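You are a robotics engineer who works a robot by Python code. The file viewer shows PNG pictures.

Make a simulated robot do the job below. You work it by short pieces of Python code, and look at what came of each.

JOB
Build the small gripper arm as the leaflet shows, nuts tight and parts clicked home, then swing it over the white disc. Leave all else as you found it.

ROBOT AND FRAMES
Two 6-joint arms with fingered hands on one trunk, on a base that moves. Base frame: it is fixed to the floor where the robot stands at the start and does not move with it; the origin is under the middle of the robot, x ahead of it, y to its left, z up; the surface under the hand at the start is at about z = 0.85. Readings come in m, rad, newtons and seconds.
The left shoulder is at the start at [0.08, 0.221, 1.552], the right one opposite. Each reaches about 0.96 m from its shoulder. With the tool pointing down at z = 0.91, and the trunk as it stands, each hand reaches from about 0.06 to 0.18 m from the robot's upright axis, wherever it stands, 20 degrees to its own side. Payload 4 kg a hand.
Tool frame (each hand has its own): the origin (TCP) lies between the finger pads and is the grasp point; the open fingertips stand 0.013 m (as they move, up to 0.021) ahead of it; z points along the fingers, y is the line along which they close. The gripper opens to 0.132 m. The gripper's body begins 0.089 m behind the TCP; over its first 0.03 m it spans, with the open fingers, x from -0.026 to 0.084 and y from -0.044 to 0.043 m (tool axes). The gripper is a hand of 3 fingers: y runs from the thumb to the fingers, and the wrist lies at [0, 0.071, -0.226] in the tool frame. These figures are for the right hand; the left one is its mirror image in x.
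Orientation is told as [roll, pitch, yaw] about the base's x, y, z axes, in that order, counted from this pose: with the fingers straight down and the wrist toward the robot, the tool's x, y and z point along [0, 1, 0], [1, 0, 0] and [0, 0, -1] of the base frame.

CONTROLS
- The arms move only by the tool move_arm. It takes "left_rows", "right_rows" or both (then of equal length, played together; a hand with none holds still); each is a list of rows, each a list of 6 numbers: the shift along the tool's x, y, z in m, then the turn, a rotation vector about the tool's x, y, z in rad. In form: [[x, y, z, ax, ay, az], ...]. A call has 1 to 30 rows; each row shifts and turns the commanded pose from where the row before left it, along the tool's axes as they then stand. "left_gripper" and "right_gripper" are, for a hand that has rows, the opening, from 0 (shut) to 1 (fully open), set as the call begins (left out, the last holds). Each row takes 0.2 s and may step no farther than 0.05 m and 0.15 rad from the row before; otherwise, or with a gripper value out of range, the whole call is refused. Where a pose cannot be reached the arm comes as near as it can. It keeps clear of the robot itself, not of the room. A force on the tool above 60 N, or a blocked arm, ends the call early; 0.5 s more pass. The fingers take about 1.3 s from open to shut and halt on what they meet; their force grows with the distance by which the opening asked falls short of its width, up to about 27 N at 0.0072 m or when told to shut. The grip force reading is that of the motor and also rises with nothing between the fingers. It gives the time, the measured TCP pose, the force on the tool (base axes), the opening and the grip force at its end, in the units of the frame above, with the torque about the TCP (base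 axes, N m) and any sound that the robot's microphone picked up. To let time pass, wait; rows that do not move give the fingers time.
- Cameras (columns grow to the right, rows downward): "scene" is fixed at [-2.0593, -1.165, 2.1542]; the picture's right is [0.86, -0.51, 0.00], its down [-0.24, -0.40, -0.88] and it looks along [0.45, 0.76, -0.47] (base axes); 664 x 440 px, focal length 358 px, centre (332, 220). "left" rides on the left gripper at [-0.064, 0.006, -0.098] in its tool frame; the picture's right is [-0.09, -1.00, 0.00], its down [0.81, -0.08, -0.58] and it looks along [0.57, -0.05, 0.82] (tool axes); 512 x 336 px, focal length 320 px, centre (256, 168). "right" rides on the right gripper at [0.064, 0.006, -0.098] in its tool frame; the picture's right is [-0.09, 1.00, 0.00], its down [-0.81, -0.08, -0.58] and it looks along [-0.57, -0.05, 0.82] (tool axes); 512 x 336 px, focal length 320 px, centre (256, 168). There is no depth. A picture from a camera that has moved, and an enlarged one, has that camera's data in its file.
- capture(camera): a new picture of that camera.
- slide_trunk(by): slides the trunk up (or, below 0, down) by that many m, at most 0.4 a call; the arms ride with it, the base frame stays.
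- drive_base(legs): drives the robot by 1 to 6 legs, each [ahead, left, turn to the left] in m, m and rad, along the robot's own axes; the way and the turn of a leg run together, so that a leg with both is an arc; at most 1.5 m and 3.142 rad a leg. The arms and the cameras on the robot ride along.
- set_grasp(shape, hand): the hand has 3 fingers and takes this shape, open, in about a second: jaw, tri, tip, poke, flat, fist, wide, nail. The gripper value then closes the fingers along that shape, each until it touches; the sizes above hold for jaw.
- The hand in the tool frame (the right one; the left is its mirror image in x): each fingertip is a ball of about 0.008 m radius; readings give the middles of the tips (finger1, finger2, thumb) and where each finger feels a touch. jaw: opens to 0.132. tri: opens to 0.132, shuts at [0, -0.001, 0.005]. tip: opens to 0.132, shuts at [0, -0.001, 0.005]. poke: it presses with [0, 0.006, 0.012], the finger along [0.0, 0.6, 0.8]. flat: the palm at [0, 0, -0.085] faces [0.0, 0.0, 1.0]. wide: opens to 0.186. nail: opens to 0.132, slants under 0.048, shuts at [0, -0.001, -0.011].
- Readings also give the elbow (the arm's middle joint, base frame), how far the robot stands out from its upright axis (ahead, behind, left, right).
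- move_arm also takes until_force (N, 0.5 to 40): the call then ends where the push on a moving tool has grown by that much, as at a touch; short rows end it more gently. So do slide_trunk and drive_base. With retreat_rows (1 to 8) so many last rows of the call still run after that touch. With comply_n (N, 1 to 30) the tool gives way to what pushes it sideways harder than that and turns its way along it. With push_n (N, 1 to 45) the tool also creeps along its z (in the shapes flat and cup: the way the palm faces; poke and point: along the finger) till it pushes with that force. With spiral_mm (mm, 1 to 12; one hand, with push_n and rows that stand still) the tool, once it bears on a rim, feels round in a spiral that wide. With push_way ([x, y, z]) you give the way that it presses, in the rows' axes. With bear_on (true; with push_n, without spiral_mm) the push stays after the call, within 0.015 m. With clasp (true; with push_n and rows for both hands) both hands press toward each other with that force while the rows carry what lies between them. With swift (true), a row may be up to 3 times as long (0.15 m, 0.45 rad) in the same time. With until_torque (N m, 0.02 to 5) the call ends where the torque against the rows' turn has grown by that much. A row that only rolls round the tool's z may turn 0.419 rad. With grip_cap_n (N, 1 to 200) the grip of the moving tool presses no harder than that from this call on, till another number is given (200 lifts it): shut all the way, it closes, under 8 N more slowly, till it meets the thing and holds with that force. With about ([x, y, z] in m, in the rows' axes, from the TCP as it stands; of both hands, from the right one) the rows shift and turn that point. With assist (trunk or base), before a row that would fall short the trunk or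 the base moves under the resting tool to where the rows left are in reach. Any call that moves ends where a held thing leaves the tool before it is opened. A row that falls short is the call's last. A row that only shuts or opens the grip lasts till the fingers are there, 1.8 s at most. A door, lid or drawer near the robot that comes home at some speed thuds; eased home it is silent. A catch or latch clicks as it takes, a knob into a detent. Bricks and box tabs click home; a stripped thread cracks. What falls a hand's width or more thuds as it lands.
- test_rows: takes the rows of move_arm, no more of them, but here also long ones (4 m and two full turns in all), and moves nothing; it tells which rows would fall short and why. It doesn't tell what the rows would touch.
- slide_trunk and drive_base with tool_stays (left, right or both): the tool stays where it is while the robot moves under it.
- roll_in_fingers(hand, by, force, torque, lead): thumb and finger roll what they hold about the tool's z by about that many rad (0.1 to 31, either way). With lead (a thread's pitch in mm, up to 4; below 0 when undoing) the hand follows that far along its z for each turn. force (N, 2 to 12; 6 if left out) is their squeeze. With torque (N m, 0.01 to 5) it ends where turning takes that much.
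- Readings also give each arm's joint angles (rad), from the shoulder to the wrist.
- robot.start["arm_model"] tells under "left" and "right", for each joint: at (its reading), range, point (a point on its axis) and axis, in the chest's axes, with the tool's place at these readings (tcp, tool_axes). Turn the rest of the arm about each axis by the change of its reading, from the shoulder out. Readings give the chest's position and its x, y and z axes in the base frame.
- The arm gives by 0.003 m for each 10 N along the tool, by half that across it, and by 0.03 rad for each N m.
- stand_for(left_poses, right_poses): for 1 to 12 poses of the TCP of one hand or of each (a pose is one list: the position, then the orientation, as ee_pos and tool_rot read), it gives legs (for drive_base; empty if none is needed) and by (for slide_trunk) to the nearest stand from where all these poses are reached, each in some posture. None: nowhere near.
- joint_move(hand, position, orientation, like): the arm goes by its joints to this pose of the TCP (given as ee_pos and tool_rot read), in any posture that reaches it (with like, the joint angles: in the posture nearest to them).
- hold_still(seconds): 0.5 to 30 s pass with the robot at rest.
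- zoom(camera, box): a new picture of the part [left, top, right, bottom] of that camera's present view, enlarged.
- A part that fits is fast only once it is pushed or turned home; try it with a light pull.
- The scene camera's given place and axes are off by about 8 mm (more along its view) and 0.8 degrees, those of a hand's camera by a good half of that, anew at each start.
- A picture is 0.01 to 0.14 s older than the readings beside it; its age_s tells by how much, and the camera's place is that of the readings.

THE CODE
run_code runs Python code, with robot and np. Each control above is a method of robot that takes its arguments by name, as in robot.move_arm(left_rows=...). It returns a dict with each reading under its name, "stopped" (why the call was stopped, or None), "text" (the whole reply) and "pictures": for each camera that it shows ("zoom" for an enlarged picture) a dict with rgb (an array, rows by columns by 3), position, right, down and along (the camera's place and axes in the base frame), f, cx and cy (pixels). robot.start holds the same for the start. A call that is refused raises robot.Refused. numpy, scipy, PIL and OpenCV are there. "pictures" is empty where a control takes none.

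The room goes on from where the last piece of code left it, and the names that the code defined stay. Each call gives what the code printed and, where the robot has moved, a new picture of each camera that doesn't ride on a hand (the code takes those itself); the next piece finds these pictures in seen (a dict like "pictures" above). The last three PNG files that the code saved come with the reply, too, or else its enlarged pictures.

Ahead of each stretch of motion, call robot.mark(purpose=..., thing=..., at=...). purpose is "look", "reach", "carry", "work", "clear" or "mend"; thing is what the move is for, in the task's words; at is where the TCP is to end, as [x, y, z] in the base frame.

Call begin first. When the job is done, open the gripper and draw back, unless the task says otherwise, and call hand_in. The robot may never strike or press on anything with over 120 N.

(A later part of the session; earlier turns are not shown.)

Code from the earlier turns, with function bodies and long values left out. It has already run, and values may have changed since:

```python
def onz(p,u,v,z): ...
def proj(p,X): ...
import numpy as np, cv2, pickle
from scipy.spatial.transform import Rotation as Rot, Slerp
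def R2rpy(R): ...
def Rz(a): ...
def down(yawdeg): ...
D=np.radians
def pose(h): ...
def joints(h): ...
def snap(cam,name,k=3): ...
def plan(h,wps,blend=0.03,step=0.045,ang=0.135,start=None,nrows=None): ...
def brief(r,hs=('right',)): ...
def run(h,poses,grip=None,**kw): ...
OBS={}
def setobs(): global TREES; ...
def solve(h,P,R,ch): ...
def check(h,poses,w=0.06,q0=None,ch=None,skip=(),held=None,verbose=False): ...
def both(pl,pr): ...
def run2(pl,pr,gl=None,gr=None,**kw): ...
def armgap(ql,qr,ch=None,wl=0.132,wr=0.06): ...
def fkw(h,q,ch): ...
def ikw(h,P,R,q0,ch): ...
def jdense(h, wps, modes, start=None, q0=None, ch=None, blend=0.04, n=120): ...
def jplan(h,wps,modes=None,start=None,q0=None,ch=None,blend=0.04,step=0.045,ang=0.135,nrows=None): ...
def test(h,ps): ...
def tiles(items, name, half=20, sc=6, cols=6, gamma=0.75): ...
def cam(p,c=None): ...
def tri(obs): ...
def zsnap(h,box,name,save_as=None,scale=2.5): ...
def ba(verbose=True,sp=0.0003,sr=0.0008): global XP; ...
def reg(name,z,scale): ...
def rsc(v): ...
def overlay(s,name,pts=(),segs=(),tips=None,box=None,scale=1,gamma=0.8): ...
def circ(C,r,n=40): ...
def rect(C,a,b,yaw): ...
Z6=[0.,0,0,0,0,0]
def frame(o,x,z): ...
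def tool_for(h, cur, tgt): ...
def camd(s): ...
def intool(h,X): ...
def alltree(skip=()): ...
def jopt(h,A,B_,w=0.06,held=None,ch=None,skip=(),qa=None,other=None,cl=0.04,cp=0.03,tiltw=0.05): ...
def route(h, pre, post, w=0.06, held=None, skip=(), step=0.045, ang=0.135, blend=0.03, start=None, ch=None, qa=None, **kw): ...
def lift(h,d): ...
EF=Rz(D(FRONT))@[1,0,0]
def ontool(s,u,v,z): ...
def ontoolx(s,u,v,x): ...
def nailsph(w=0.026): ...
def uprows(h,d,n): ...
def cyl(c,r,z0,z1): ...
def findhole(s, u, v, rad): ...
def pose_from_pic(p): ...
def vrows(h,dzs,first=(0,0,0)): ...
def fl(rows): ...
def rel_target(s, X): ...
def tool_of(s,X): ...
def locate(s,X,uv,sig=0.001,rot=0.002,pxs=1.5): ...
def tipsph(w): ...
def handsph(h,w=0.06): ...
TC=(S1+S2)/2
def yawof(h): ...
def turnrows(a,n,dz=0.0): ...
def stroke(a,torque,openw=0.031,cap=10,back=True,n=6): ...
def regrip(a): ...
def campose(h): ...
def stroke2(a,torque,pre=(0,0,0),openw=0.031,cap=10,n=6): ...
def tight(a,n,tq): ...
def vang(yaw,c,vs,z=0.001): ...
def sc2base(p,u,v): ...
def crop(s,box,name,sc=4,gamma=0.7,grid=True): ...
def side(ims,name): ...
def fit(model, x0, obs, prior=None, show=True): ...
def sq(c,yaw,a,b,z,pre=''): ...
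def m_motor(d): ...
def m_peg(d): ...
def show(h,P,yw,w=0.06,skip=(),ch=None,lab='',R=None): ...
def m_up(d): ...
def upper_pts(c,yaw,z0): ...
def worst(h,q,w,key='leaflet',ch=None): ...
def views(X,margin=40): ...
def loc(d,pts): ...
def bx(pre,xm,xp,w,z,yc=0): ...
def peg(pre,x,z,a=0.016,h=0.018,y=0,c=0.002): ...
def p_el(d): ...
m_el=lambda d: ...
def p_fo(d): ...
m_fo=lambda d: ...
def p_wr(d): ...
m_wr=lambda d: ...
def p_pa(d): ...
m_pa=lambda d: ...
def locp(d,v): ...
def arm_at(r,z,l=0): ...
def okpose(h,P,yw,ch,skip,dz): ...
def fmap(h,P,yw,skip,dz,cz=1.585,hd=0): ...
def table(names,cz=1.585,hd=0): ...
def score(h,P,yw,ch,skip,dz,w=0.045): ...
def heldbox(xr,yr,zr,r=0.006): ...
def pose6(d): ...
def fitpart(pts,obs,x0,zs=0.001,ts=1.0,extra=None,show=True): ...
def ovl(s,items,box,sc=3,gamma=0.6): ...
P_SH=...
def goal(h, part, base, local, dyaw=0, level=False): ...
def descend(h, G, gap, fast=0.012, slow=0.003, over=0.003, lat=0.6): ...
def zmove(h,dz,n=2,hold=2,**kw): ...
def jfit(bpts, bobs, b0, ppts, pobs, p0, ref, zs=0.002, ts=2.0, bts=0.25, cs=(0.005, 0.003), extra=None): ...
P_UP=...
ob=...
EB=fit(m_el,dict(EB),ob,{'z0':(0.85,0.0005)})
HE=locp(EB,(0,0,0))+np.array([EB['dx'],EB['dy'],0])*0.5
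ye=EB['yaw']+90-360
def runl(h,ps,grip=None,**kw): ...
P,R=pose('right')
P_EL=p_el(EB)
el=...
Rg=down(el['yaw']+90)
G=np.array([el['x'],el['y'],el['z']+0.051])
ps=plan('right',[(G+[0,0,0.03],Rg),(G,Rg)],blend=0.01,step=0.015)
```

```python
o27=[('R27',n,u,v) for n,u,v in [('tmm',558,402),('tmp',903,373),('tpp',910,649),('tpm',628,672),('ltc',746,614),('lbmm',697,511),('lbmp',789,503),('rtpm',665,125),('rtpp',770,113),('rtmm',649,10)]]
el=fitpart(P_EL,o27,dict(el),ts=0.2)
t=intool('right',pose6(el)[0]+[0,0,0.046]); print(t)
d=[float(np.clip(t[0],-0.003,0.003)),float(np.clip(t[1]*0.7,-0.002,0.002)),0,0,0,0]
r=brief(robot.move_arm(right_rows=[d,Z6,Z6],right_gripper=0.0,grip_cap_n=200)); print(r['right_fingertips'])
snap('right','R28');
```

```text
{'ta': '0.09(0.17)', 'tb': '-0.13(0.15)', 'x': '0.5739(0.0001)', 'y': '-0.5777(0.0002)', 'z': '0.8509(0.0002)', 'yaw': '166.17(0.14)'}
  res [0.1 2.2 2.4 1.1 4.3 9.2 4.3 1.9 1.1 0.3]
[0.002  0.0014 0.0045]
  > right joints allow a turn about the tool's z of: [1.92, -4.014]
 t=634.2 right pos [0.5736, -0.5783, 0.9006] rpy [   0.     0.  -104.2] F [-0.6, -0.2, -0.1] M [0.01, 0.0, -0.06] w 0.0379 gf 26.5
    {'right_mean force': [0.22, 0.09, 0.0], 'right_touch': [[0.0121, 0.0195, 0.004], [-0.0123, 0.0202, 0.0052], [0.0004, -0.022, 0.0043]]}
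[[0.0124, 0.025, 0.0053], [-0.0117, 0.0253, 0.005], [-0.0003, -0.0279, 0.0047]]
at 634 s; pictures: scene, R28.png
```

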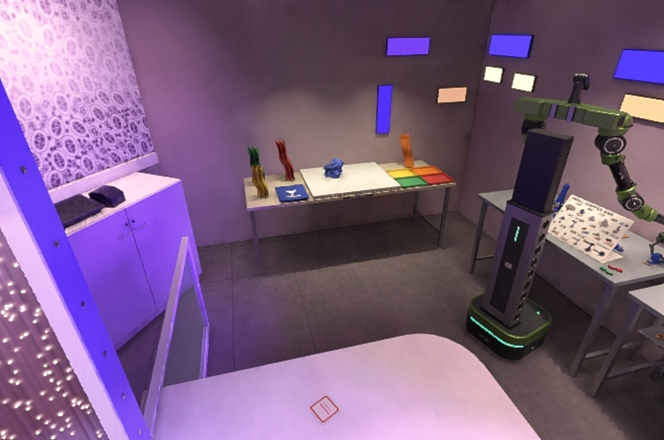

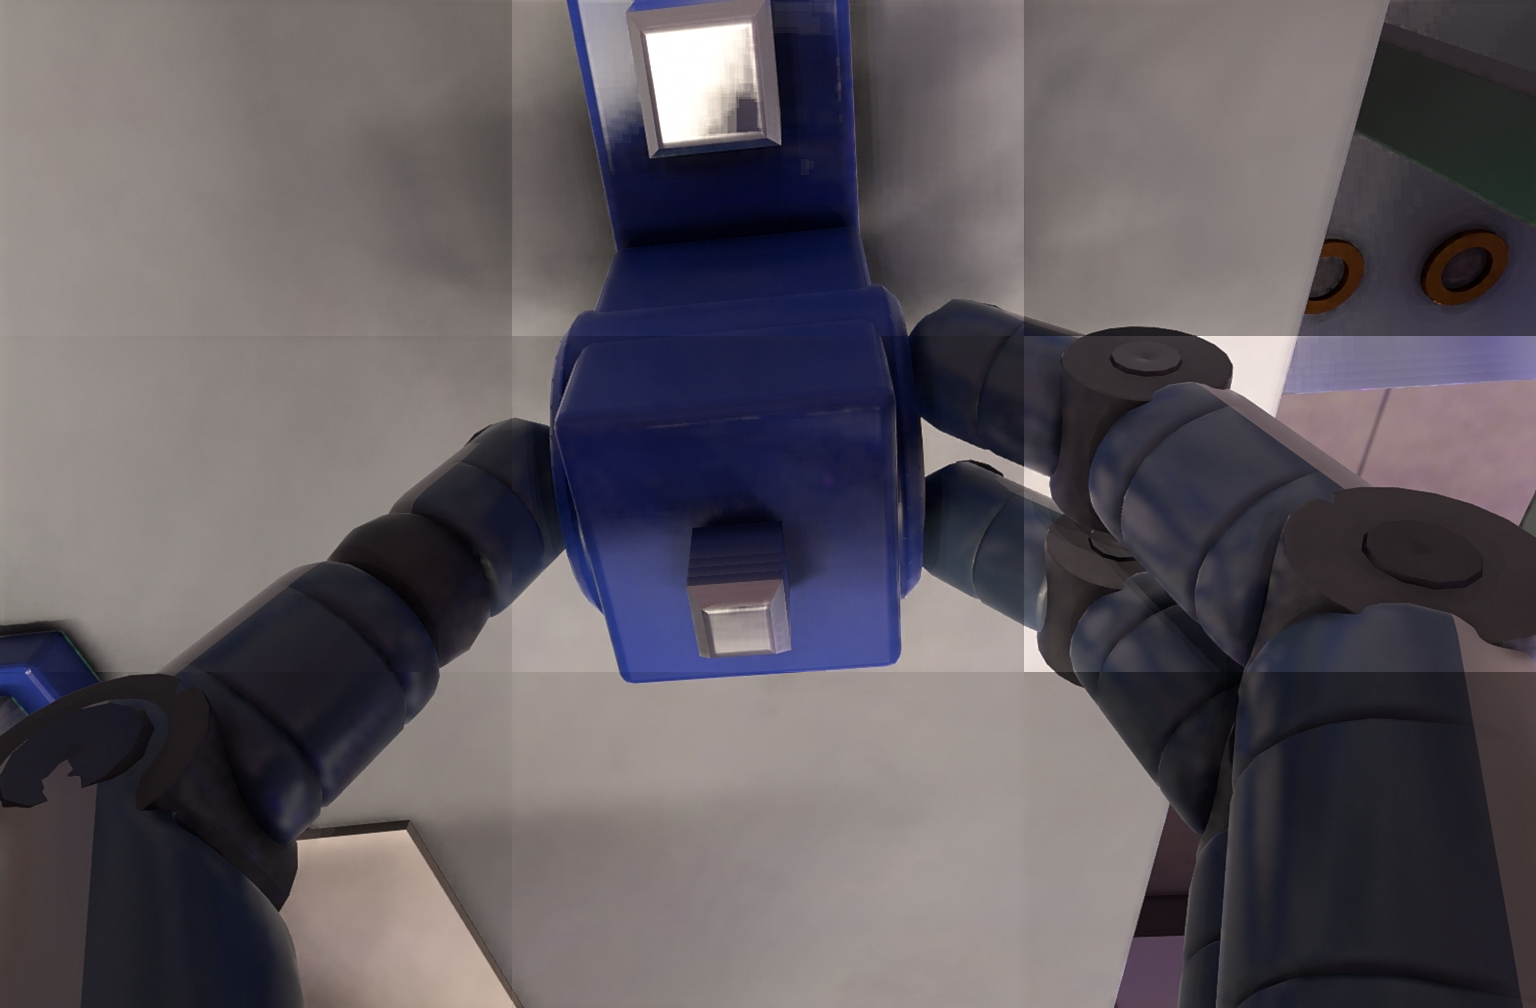

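```python
OBS.pop('elbow',None); setobs()
held=np.vstack([heldbox((-0.066,0.061),(-0.018,0.018),(0.021,0.05)),heldbox((-0.02,0.02),(-0.02,0.02),(-0.01,0.03))])
P,R=pose('right'); Hh=arm_at(-0.013,1.183)
ps=route('right',[(P+[0,0,0.03],R)],[(Hh-0.075*EF+[0,0,0.0],down(160)),(Hh,down(164.4))],w=0.038,held=held,step=0.045,ang=0.145,cl=0.05,cp=0.04)
q=check('right',ps,0.038,held=held,verbose=True); test('right',ps); print(armgap(joints('left'),q)); print([round(np.degrees(np.arccos(min(1,-p[1][2,2])))) for p in ps])
```

```text
0 [ 0.5774 -0.5764  0.923 ] [ 0.84  0.43  0.    0.94  0.56 -1.78  0.95] m0.22 c0.042 leaflet e0.0000
1 [ 0.5936 -0.5681  0.925 ] [ 0.79  0.48  0.    0.85  0.52 -1.81  0.86] m0.19 c0.045 leaflet e0.0000
2 [ 0.6084 -0.5578  0.9225] [ 0.74  0.54  0.    0.75  0.46 -1.82  0.76] m0.19 c0.051 leaflet e0.0000
3 [ 0.6219 -0.5459  0.9218] [ 0.7   0.59  0.    0.66  0.41 -1.83  0.65] m0.18 c0.060 leaflet e0.0000
4 [ 0.6342 -0.5327  0.9222] [ 0.65  0.63  0.    0.59  0.36 -1.83  0.55] m0.18 c0.068 can e0.0000
5 [ 0.6456 -0.5186  0.9233] [ 0.6   0.66  0.    0.54  0.3  -1.84  0.45] m0.17 c0.075 can e0.0000
6 [ 0.6564 -0.5039  0.9249] [ 0.56  0.69  0.    0.49  0.24 -1.84  0.35] m0.17 c0.082 can e0.0000
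7 [ 0.6666 -0.4887  0.9269] [ 0.51  0.71  0.    0.46  0.19 -1.85  0.25] m0.16 c0.090 wall e0.0000
8 [ 0.6764 -0.473   0.929 ] [ 0.46  0.72  0.    0.44  0.13 -1.85  0.16] m0.16 c0.082 wall e0.0000
9 [ 0.6858 -0.457   0.9312] [ 0.42  0.73  0.    0.43  0.07 -1.85  0.06] m0.15 c0.072 tray e0.0000
10 [ 0.6948 -0.4405  0.9337] [ 0.37  0.73  0.    0.44  0.01 -1.86 -0.04] m0.15 c0.057 tray e0.0000
11 [ 0.7035 -0.4237  0.9363] [ 0.33  0.73  0.    0.45 -0.04 -1.86 -0.13] m0.15 c0.045 tray e0.0000
12 [ 0.7118 -0.4064  0.9392] [ 0.28  0.73  0.    0.47 -0.1  -1.86 -0.23] m0.14 c0.037 tray e0.0000
13 [ 0.7196 -0.3886  0.9425] [ 0.23  0.72  0.    0.5  -0.16 -1.86 -0.33] m0.14 c0.038 tray e0.0000
14 [ 0.7268 -0.3703  0.9464] [ 0.19  0.71  0.    0.54 -0.22 -1.87 -0.43] m0.14 c0.037 ridges e0.0000
15 [ 0.7333 -0.3515  0.9509] [ 0.14  0.69  0.    0.58 -0.27 -1.87 -0.53] m0.14 c0.039 ridges e0.0000
16 [ 0.7391 -0.332   0.9562] [ 0.09  0.67  0.    0.63 -0.33 -1.87 -0.63] m0.14 c0.043 ridges e0.0000
17 [ 0.7438 -0.312   0.9626] [ 0.04  0.65  0.    0.69 -0.38 -1.87 -0.73] m0.14 c0.048 ridges e0.0000
18 [ 0.7474 -0.2914  0.9701] [-0.01  0.62  0.    0.76 -0.43 -1.86 -0.84] m0.14 c0.054 ridges e0.0000
19 [ 0.7496 -0.2701  0.9789] [-0.06  0.6   0.    0.83 -0.48 -1.86 -0.94] m0.15 c0.054 smotor e0.0000
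20 [ 0.7504 -0.2484  0.9892] [-0.11  0.57  0.    0.91 -0.53 -1.86 -1.05] m0.15 c0.048 smotor e0.0000
21 [ 0.7495 -0.2261  1.0011] [-0.16  0.54  0.    0.99 -0.58 -1.85 -1.16] m0.16 c0.061 smotor e0.0000
22 [ 0.7469 -0.2035  1.0144] [-0.21  0.51  0.    1.08 -0.62 -1.85 -1.27] m0.16 c0.077 leaflet e0.0000
23 [ 0.7425 -0.1806  1.0293] [-0.26  0.49  0.    1.16 -0.65 -1.84 -1.38] m0.17 c0.074 leaflet e0.0000
24 [ 0.7364 -0.1576  1.0456] [-0.31  0.46  0.    1.25 -0.68 -1.83 -1.5 ] m0.18 c0.073 leaflet e0.0000
25 [ 0.7289 -0.1345  1.0628] [-0.37  0.44  0.    1.34 -0.7  -1.82 -1.61] m0.19 c0.075 leaflet e0.0000
26 [ 0.7203 -0.1115  1.0808] [-0.42  0.42  0.    1.42 -0.71 -1.8  -1.72] m0.20 c0.079 leaflet e0.0000
27 [ 0.7111 -0.0884  1.0991] [-0.47  0.4   0.    1.49 -0.71 -1.79 -1.83] m0.22 c0.085 leaflet e0.0000
28 [ 0.7017 -0.0652  1.1173] [-0.52  0.4   0.    1.56 -0.71 -1.77 -1.94] m0.23 c0.092 leaflet e0.0000
29 [ 0.6925 -0.0417  1.1352] [-0.56  0.39  0.    1.61 -0.69 -1.76 -2.05] m0.25 c0.067 upper e0.0000
30 [ 0.6838 -0.0175  1.1526] [-0.61  0.4   0.    1.66 -0.66 -1.74 -2.15] m0.27 c0.036 upper e0.0000
31 [0.6759 0.0077 1.1695] [-0.65  0.41  0.    1.69 -0.63 -1.72 -2.25] m0.29 c0.018 upper e0.0000
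32 [0.6751 0.0448 1.1821] [-0.7   0.46  0.    1.65 -0.59 -1.69 -2.31] m0.32 c0.012 upper e0.0000
33 [0.6847 0.0815 1.183 ] [-0.73  0.53  0.    1.53 -0.59 -1.65 -2.29] m0.36 c0.013 upper e0.0000
34 [0.6901 0.1009 1.183 ] [-0.75  0.58  0.    1.46 -0.58 -1.62 -2.27] m0.39 c0.013 upper e0.0000
right: 35 rows, ikerr 0.0000, margin 0.14 @15, clear 0.012 upper @32, dq 0.12
more than 30 rows: 35
  test: every row is in reach
0.08821561367995162
[0, 1, 1, 1, 1, 1, 0, 1, 1, 2, 2, 3, 3, 4, 4, 4, 4, 4, 4, 4, 4, 3, 3, 2, 2, 1, 1, 1, 0, 0, 0, 0, 0, 0, 0]
at 634 s; pictures: scene
```

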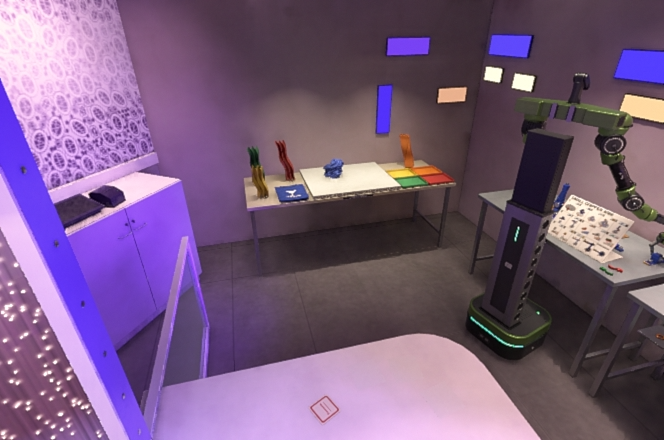

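```python
Hh=arm_at(-0.013,1.189)
ps=route('right',[(P+[0,0,0.04],R)],[(Hh-0.095*EF+[0,0,0.008],down(157)),(Hh,down(164.4))],w=0.038,held=held,step=0.045,ang=0.145,cl=0.05,cp=0.045,tiltw=0.03)
q=check('right',ps,0.038,held=held); test('right',ps)
robot.mark(purpose='carry',thing='elbow',at=[float(Hh[0]),float(Hh[1]),1.15])
r=runl('right',ps)
snap('right','R29')
u,v=proj(cam(dict(seen['scene'],cam='scene')),arm_at(0,1.11)); zsnap('scene',[u-55,v-37,u+55,v+36],'S1',None,2);
```

```text
right: 36 rows, ikerr 0.0000, margin 0.14 @13, clear 0.019 upper @35, dq 0.15
more than 30 rows: 36
  test: every row is in reach
  > right joints allow a turn about the tool's z of: [0.349, -1.047]
 t=641.3 right pos [0.6755, -0.0781, 1.1405] rpy [ -3.4  -0.6 130.5] F [-0.1, -0.4, -2.1] M [0.02, 0.05, 0.01] w 0.0376 gf 26.7
    {'right_touch': [[0.012, 0.0213, 0.0053], [-0.0118, 0.021, 0.0055], [0.0001, -0.0217, 0.0039]]}
  > right joints allow a turn about the tool's z of: [0.698, -0.698]
 t=643.3 right pos [0.6872, 0.1009, 1.1924] rpy [ -0.1   0.1 164.6] F [0.5, -0.2, -0.3] M [0.03, 0.02, 0.02] w 0.0377 gf 26.3
    {'right_touch': [[0.0124, 0.0212, 0.0049], [-0.0114, 0.0204, 0.005], [0.0, -0.0209, 0.0021]]}
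at 643 s; pictures: scene, R29.png, S1.png
```

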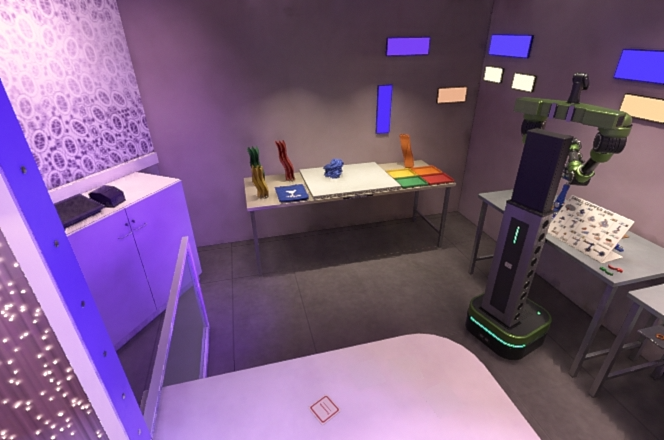

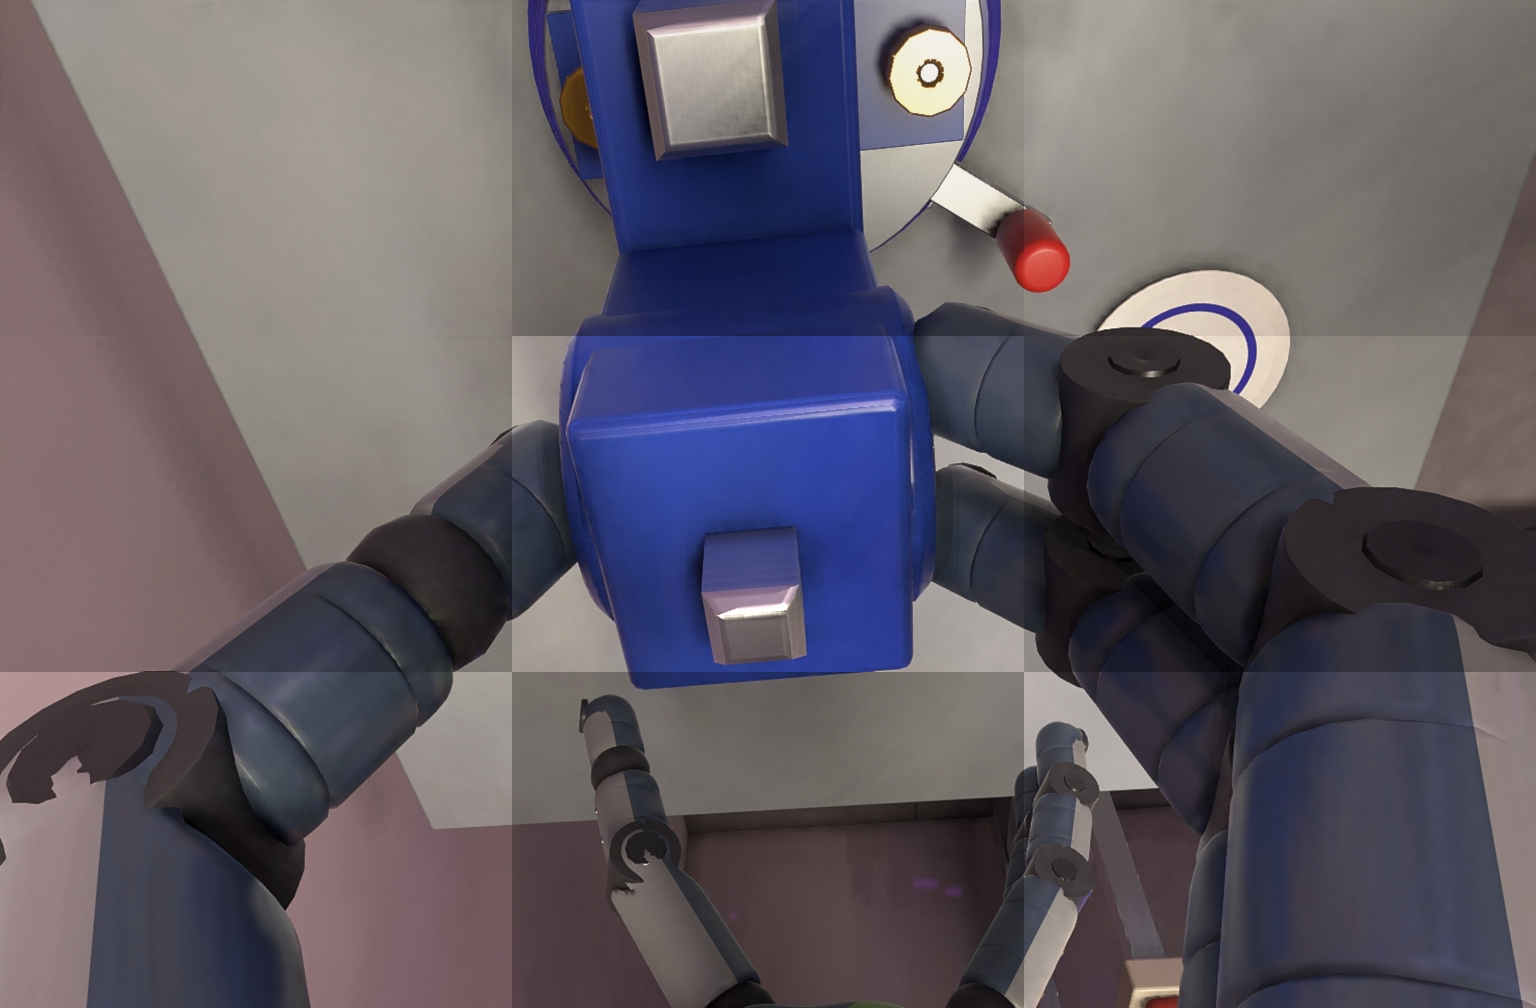

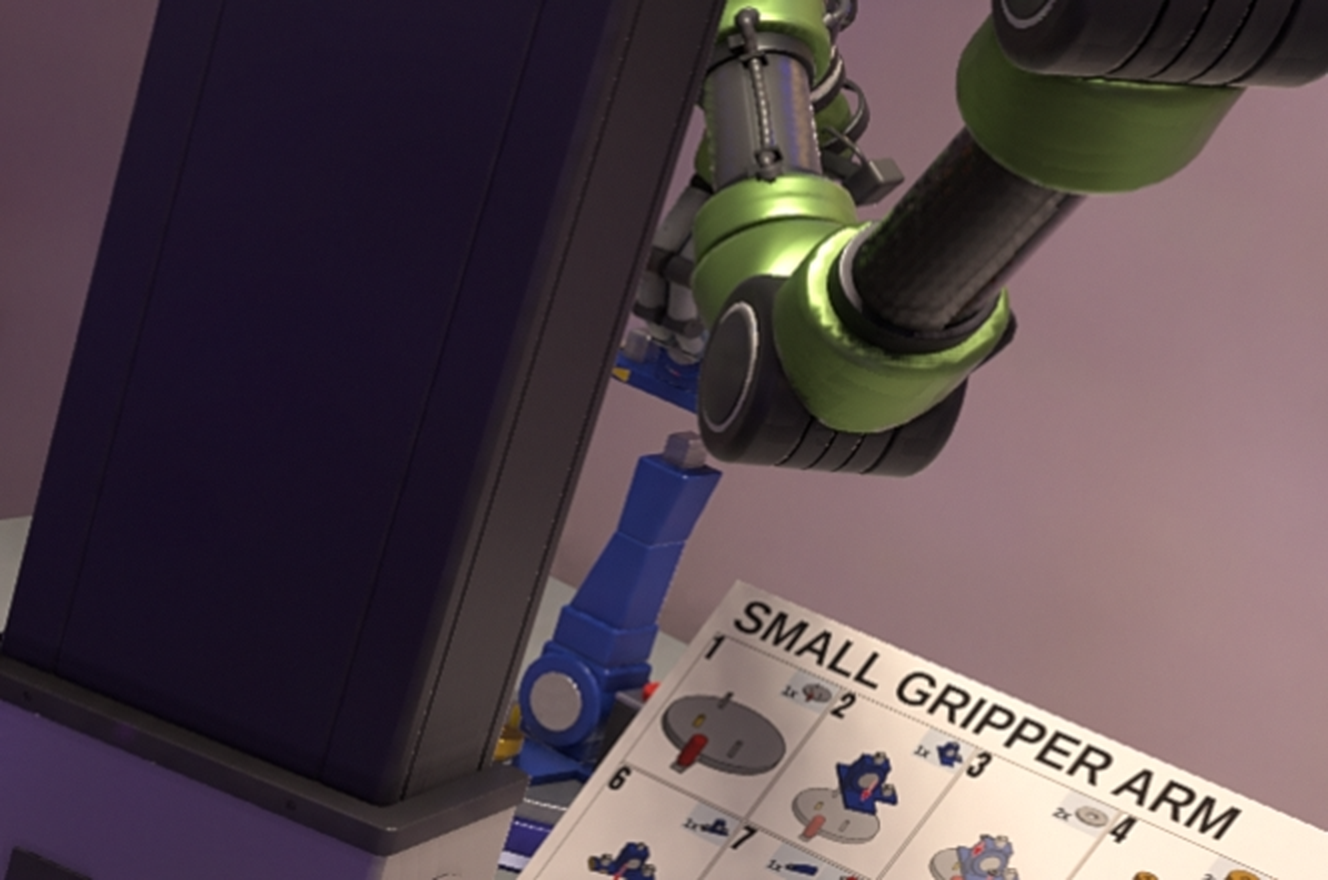

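```python
bo=[('R25',n,u,v) for n,u,v in [('s1',542.5,194),('s2',967,150.5),('plmm',472,74),('plpm',523,279),('plpp',1004,227),('plmp',1011,17)]]
po=[('R25',n,u,v) for n,u,v in [('bmm',667,154),('bmp',819,137),('fmm',661,186),('fmp',829,169),('wmm',655,291),('wmp',837,272),('tmm',606,388),('tmp',879,363),('tpp',887,621),('tpm',662,640),('pbmm',677,471),('pbmp',820,458)]]
b25,p25,e=jfit(P_SH,bo,dict(x=TC[0],y=TC[1],z=0.894,yaw=74.5),P_UP,po,dict(x=TC[0],y=TC[1],z=0.968,yaw=74.5),['R25'],ts=0.4)
o,R=pose6(b25); P_SH2=dict(P_SH)
for s,n,u,v in bo: P_SH2[n]=tuple(R.T@(onz(cam(s),u,v,(o+R@np.array(P_SH[n]))[2])-o))
op,Rp=pose6(p25); top=op+Rp@[-0.013,0,0.132]; print('column top',top,'in shoulder frame',R.T@(top-o)); TOPL=R.T@(top-o)
bo=[('R29',n,u,v) for n,u,v in [('s2',930,72),('plmm',547,14),('plpm',583,180),('plpp',964,139)]]
po=[('R29',n,u,v) for n,u,v in [('tmm',564,424),('tmp',910,390),('tpp',913,667),('tpm',636,691),('ltc',755,637),('lbmm',706,535),('lbmp',797,526),('rtpm',668,147),('rtpp',773,135),('rtmm',651,31),('rtmp',762,19)]]
Pn=pose('right')[0]
b,p,e=jfit(P_SH2,bo,dict(b25),P_EL,po,dict(x=Pn[0],y=Pn[1],z=Pn[2]-0.0497,yaw=74.8),['R29'],bts=0.15)
G=goal('right',p,b,TOPL); print(G[0],np.degrees(R2rpy(G[1])),pose('right')[0])
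crop('S1',(590,300,750,520),'a.png',4);
```

```text
base {'x': 0.6937, 'y': 0.1122, 'z': 0.8923, 'yaw': 74.5784, 'ta': 0.1031, 'tb': -0.0843} [0.5 2.1 5.3 3.7 1.7 5. ]
part {'x': 0.6943, 'y': 0.1123, 'z': 0.9674, 'yaw': 74.6815, 'ta': -0.0713, 'tb': -0.0151} [0.3 1.4 0.8 1.2 0.4 1.1 2.2 3.2 2.2 2.3 6.1 4.3]
part in base frame [ 0.0004 -0.0006  0.075 ] +- [0.0003 0.0003 0.0008] cam corr [] {}
column top [0.6908 0.0999 1.0994] in shoulder frame [-0.0122 -0.0007  0.2071]
base {'x': 0.6949, 'y': 0.1129, 'z': 0.8932, 'yaw': 74.8453, 'ta': -0.0052, 'tb': 0.0067} [0.4 1.  0.8 0.5]
part {'x': 0.6901, 'y': 0.1014, 'z': 1.145, 'yaw': 74.8346, 'ta': 0.1226, 'tb': -0.8236} [0.5 1.8 1.9 2.  2.5 7.9 6.3 2.9 2.2 1.4 1.5]
part in base frame [-0.0124  0.0016  0.2518] +- [0.0004 0.0003 0.0009] cam corr [] {}
[0.6902 0.1006 1.1478] [  0.2297  -0.709  164.5622] [0.6872 0.1009 1.1924]
at 643 s; pictures: a.png
```

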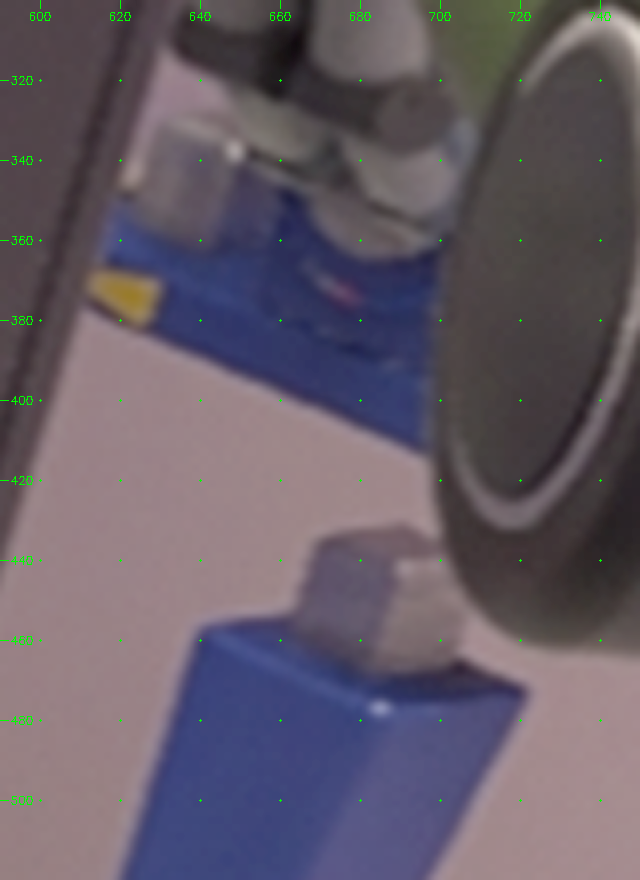

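```python
G=(G[0]+[-0.0004,-0.0003,0],G[1])
p1,p2=descend('right',G,0.022,fast=0.01,over=0.003)
test('right',p1+p2)
r=run('right',p1+p2,until_force=9)
print('z above goal',r['right_ee_pos'][2]-G[0][2])
u,v=proj(cam(dict(seen['scene'],cam='scene')),arm_at(0,1.11)); zsnap('scene',[u-55,v-37,u+55,v+36],'S1',None,2); crop('S1',(570,330,770,560),'a.png',4);
```

```text
test: every row is in reach
STOPPED: stopped in row 7 (right hand): the force on the tool changed by as much as was asked; the commanded pose now lies on the row's line, as far along as the tool got
  > right joints allow a turn about the tool's z of: [0.873, -0.698]
  > stopped in row 7 (right hand): the force on the tool changed by as much as was asked; the commanded pose now lies on the row's line, as far along as the tool got
 t=645.5 right pos [0.6951, 0.1016, 1.1706] rpy [  0.2  -0.6 164.5] F [-0.7, -0.4, 1.6] M [-0.02, 0.06, 0.0] w 0.0382 gf 27.3
    {'right_touch': [[0.0124, 0.0208, 0.0049], [-0.012, 0.0198, 0.0043], [0.0, -0.0225, 0.0031]]}
z above goal 0.02284811365080719
at 645 s; pictures: scene, S1.png, a.png
```

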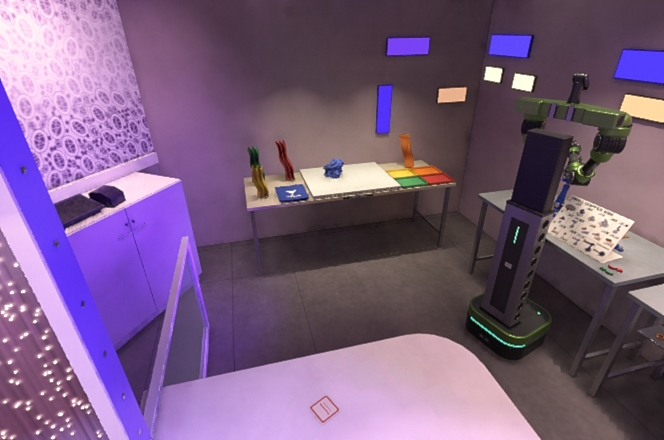

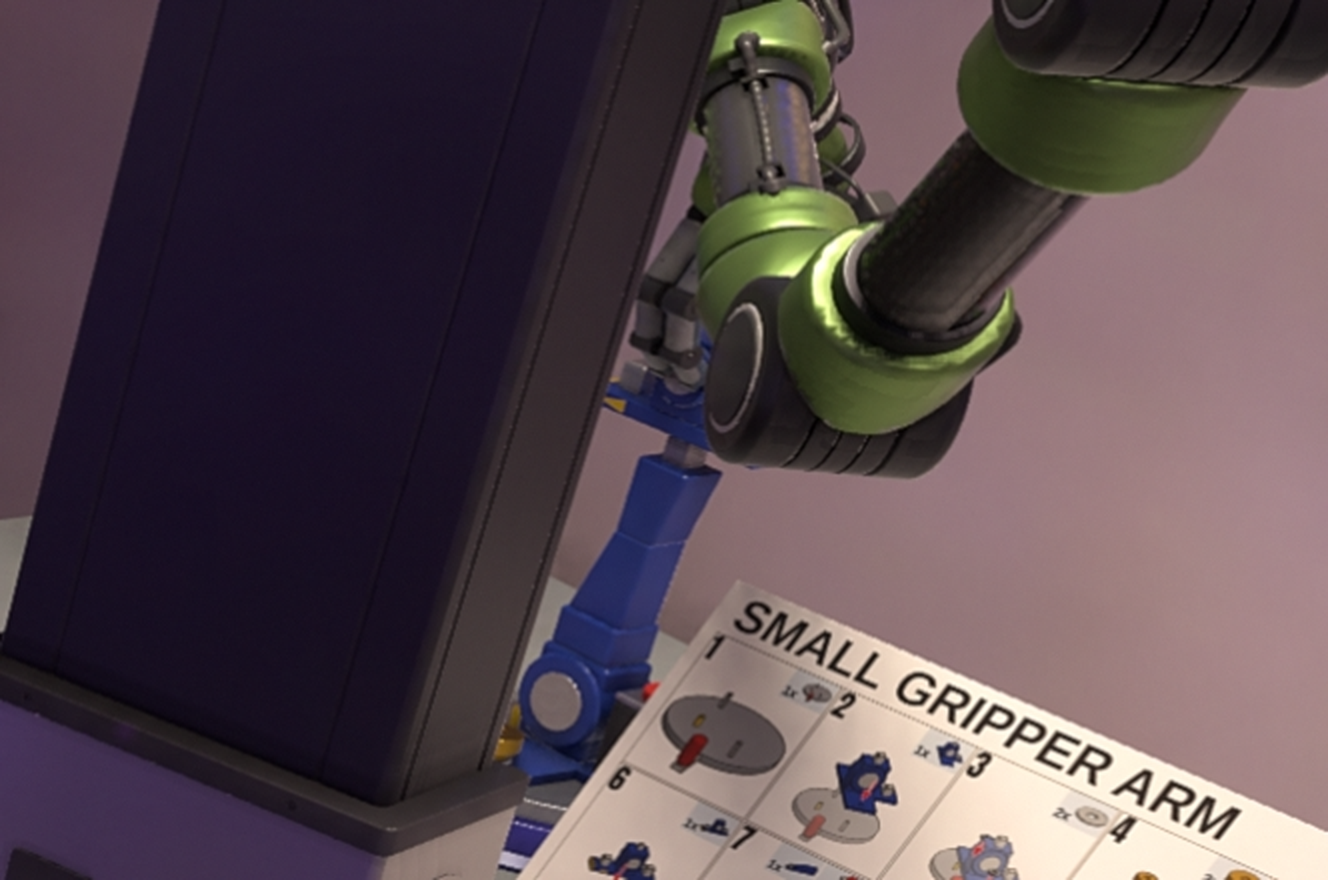

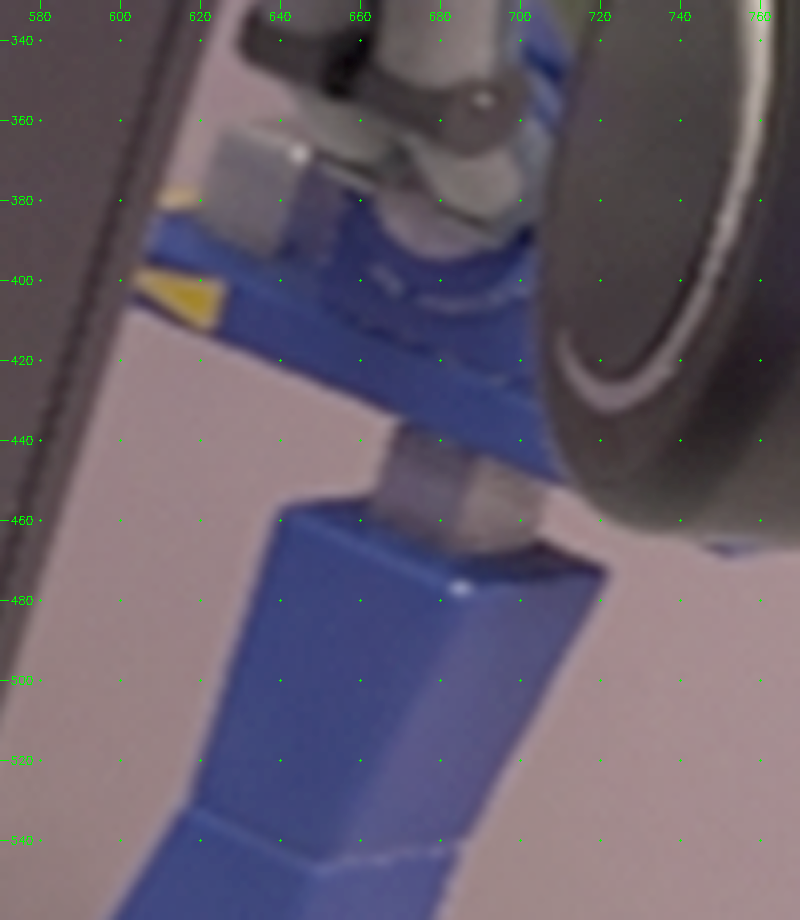

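```python
snap('right','R30');
```

```text
at 645 s; pictures: R30.png
```

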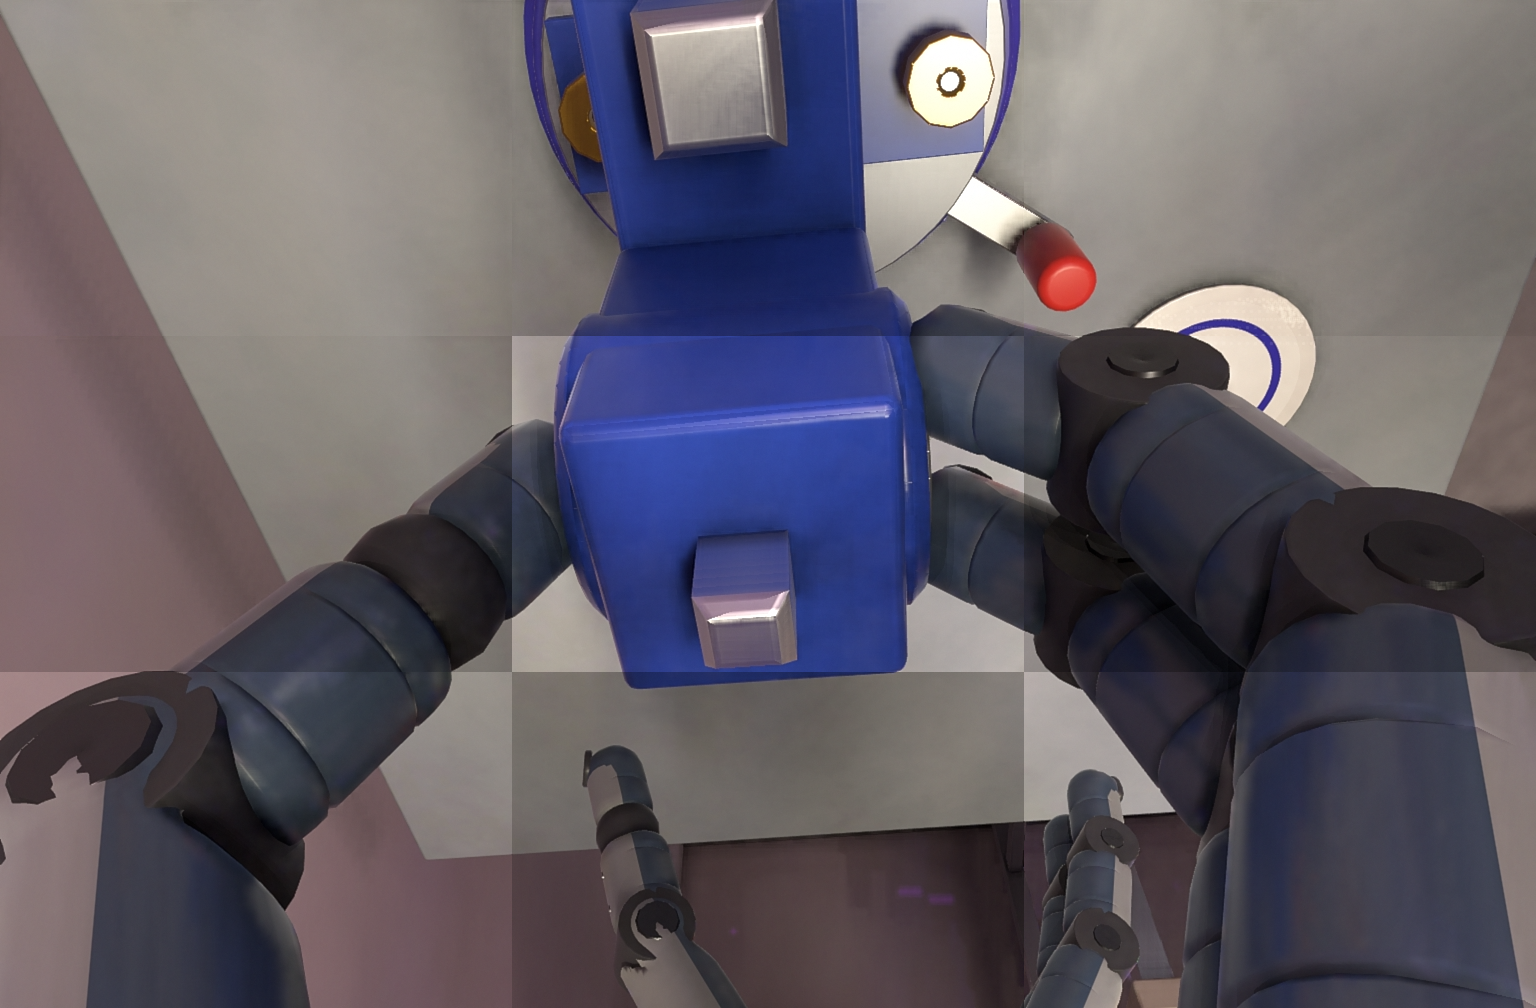

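```python
bo=[('R30',n,u,v) for n,u,v in [('s2',951,81),('plmm',544,20),('plpm',582,194),('plpp',984,151)]]
po=[('R30',n,u,v) for n,u,v in [('tmm',558,426),('tmp',903,396),('tpp',907,671),('tpm',628,691),('ltc',747,641),('lbmm',698,537),('lbmp',789,530),('rtpm',665,145),('rtpp',770,134),('rtmm',649,30),('rtmp',761,19)]]
Pn=pose('right')[0]
b,p,e=jfit(P_SH2,bo,dict(b25),P_EL,po,dict(x=Pn[0],y=Pn[1],z=Pn[2]-0.049,yaw=74.8),['R30'],bts=0.15)
G=goal('right',p,b,TOPL); print(G[0],np.degrees(R2rpy(G[1])),pose('right')[0])
```

```text
base {'x': 0.6943, 'y': 0.1121, 'z': 0.8923, 'yaw': 74.8473, 'ta': -0.0158, 'tb': 0.0122} [0.6 1.2 1.5 0.4]
part {'x': 0.6963, 'y': 0.1008, 'z': 1.121, 'yaw': 74.5692, 'ta': -0.3744, 'tb': 0.5448} [0.3 0.9 0.8 0.9 2.6 8.7 5.3 2.  0.6 1.  2. ]
part in base frame [-0.0105 -0.0049  0.2287] +- [0.0003 0.0003 0.0008] cam corr [] {}
[0.6902 0.1007 1.149 ] [ -0.316   -0.213  164.7779] [0.6951 0.1016 1.1706]
at 645 s; pictures: none, as the robot has not moved
```

```python
def nudge(h,Pt,Rt=None,n=2,hold=1,**kw):
    P,R=pose(h); Rt=R if Rt is None else Rt; sl=Slerp([0,1],Rot.from_matrix([R,Rt]))
    ps=[(P+(np.array(Pt)-P)*i/n,sl(i/n).as_matrix()) for i in range(1,n+1)]; ps+=[ps[-1]]*hold
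    return run(h,ps,**kw)
P,R=pose('right')
r=nudge('right',[G[0][0],G[0][1],P[2]+0.001],Rz(D(0.25))@R)
```

```text
> right joints allow a turn about the tool's z of: [0.698, -0.698]
 t=646.2 right pos [0.6889, 0.0983, 1.1704] rpy [  0.1  -0.6 165. ] F [0.2, 1.0, -0.9] M [-0.01, 0.04, -0.03] w 0.0383 gf 27.1
    {'right_touch': [[0.012, 0.0198, 0.0052], [-0.0115, 0.0204, 0.004], [-0.0001, -0.0222, 0.0029]]}
at 646 s; pictures: scene
```

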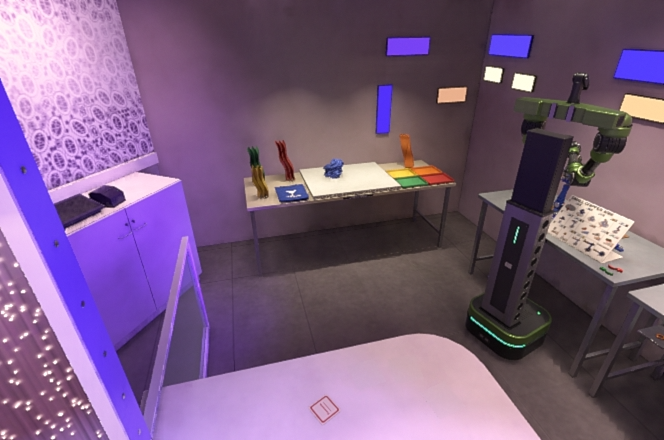

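```python
P,R=pose('right'); xy=P[:2]+[0.0003,0.0012]
ps=[(np.r_[xy,z],R) for z in np.linspace(P[2],G[0][2]-0.002,10)[1:]]
r=run('right',ps,until_force=9)
print('z above goal',r['right_ee_pos'][2]-G[0][2])
u,v=proj(cam(dict(seen['scene'],cam='scene')),arm_at(0,1.11)); zsnap('scene',[u-55,v-37,u+55,v+36],'S1','z0.png',2); crop('S1',(570,330,770,560),'a.png',4);
```

```text
STOPPED: stopped in row 9 (right hand): the force on the tool changed by as much as was asked; the commanded pose now lies on the row's line, as far along as the tool got
  > right joints allow a turn about the tool's z of: [0.873, -0.698]
  > heard: snap
  > stopped in row 9 (right hand): the force on the tool changed by as much as was asked; the commanded pose now lies on the row's line, as far along as the tool got
 t=648.7 right pos [0.6882, 0.0986, 1.1527] rpy [  0.2  -0.5 165. ] F [-2.5, -5.9, 0.8] M [-0.03, -0.07, -0.01] w 0.0383 gf 27.3
    {'right_touch': [[0.0123, 0.0193, 0.0047], [-0.0118, 0.0192, 0.0041], [-0.0001, -0.0218, 0.003]]}
z above goal 0.003749805268291606
at 649 s; pictures: scene, z0.png, a.png
```

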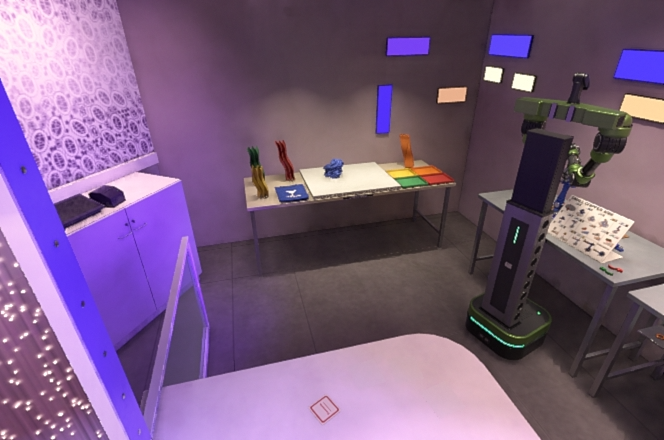

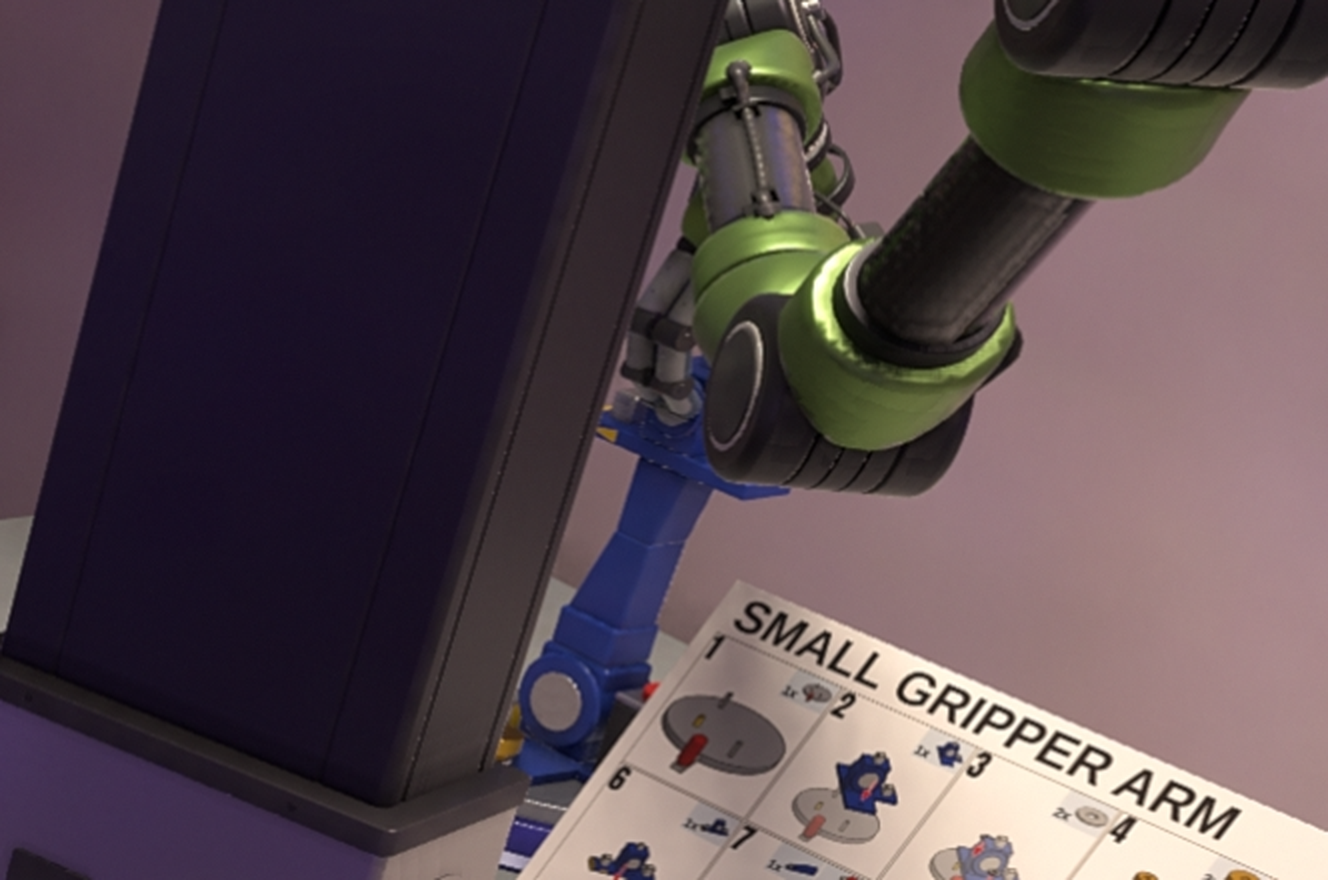

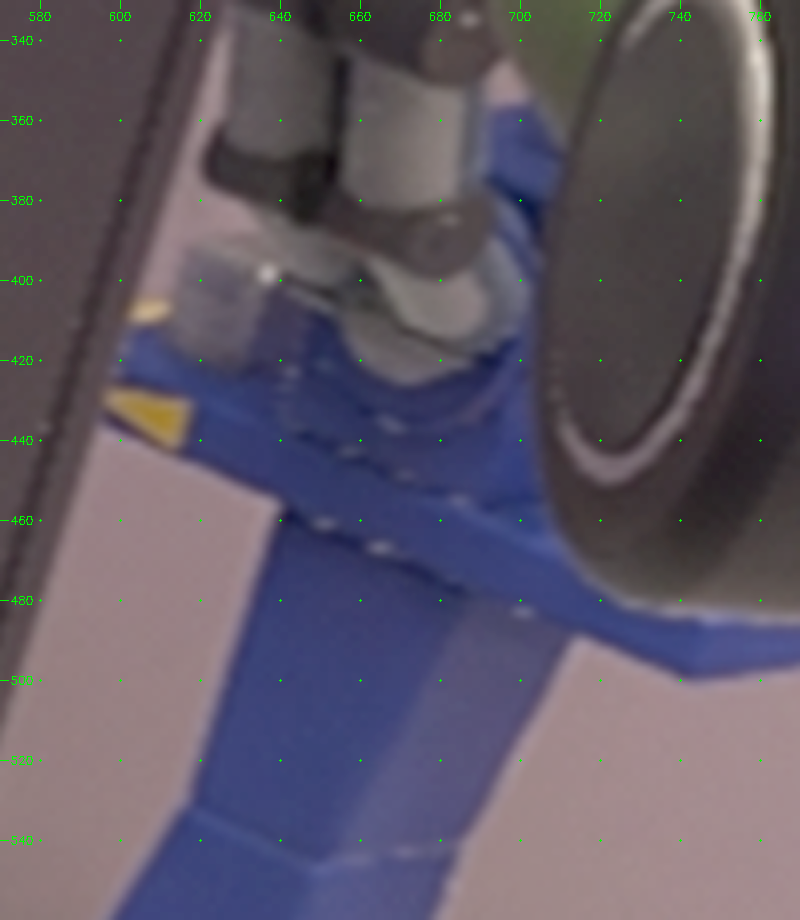

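```python
robot.mark(purpose='work',thing='elbow',at=[0.688,0.098,1.154])
P,R=pose('right')
r=nudge('right',P+[-0.0005,-0.002,0.0055],n=3,hold=2)
snap('right','R31');
```

```text
> right joints allow a turn about the tool's z of: [0.873, -0.698]
  > heard: pop
 t=650.2 right pos [0.6904, 0.0988, 1.158] rpy [  0.1  -0.6 165. ] F [-0.2, -0.2, -1.1] M [-0.02, 0.0, -0.01] w 0.0383 gf 27.4
    {'right_mean force': [-0.42, -1.18, -3.71], 'right_touch': [[0.0122, 0.02, 0.0048], [-0.0126, 0.0199, 0.0048], [0.0004, -0.0217, 0.0029]]}
at 650 s; pictures: scene, R31.png
```

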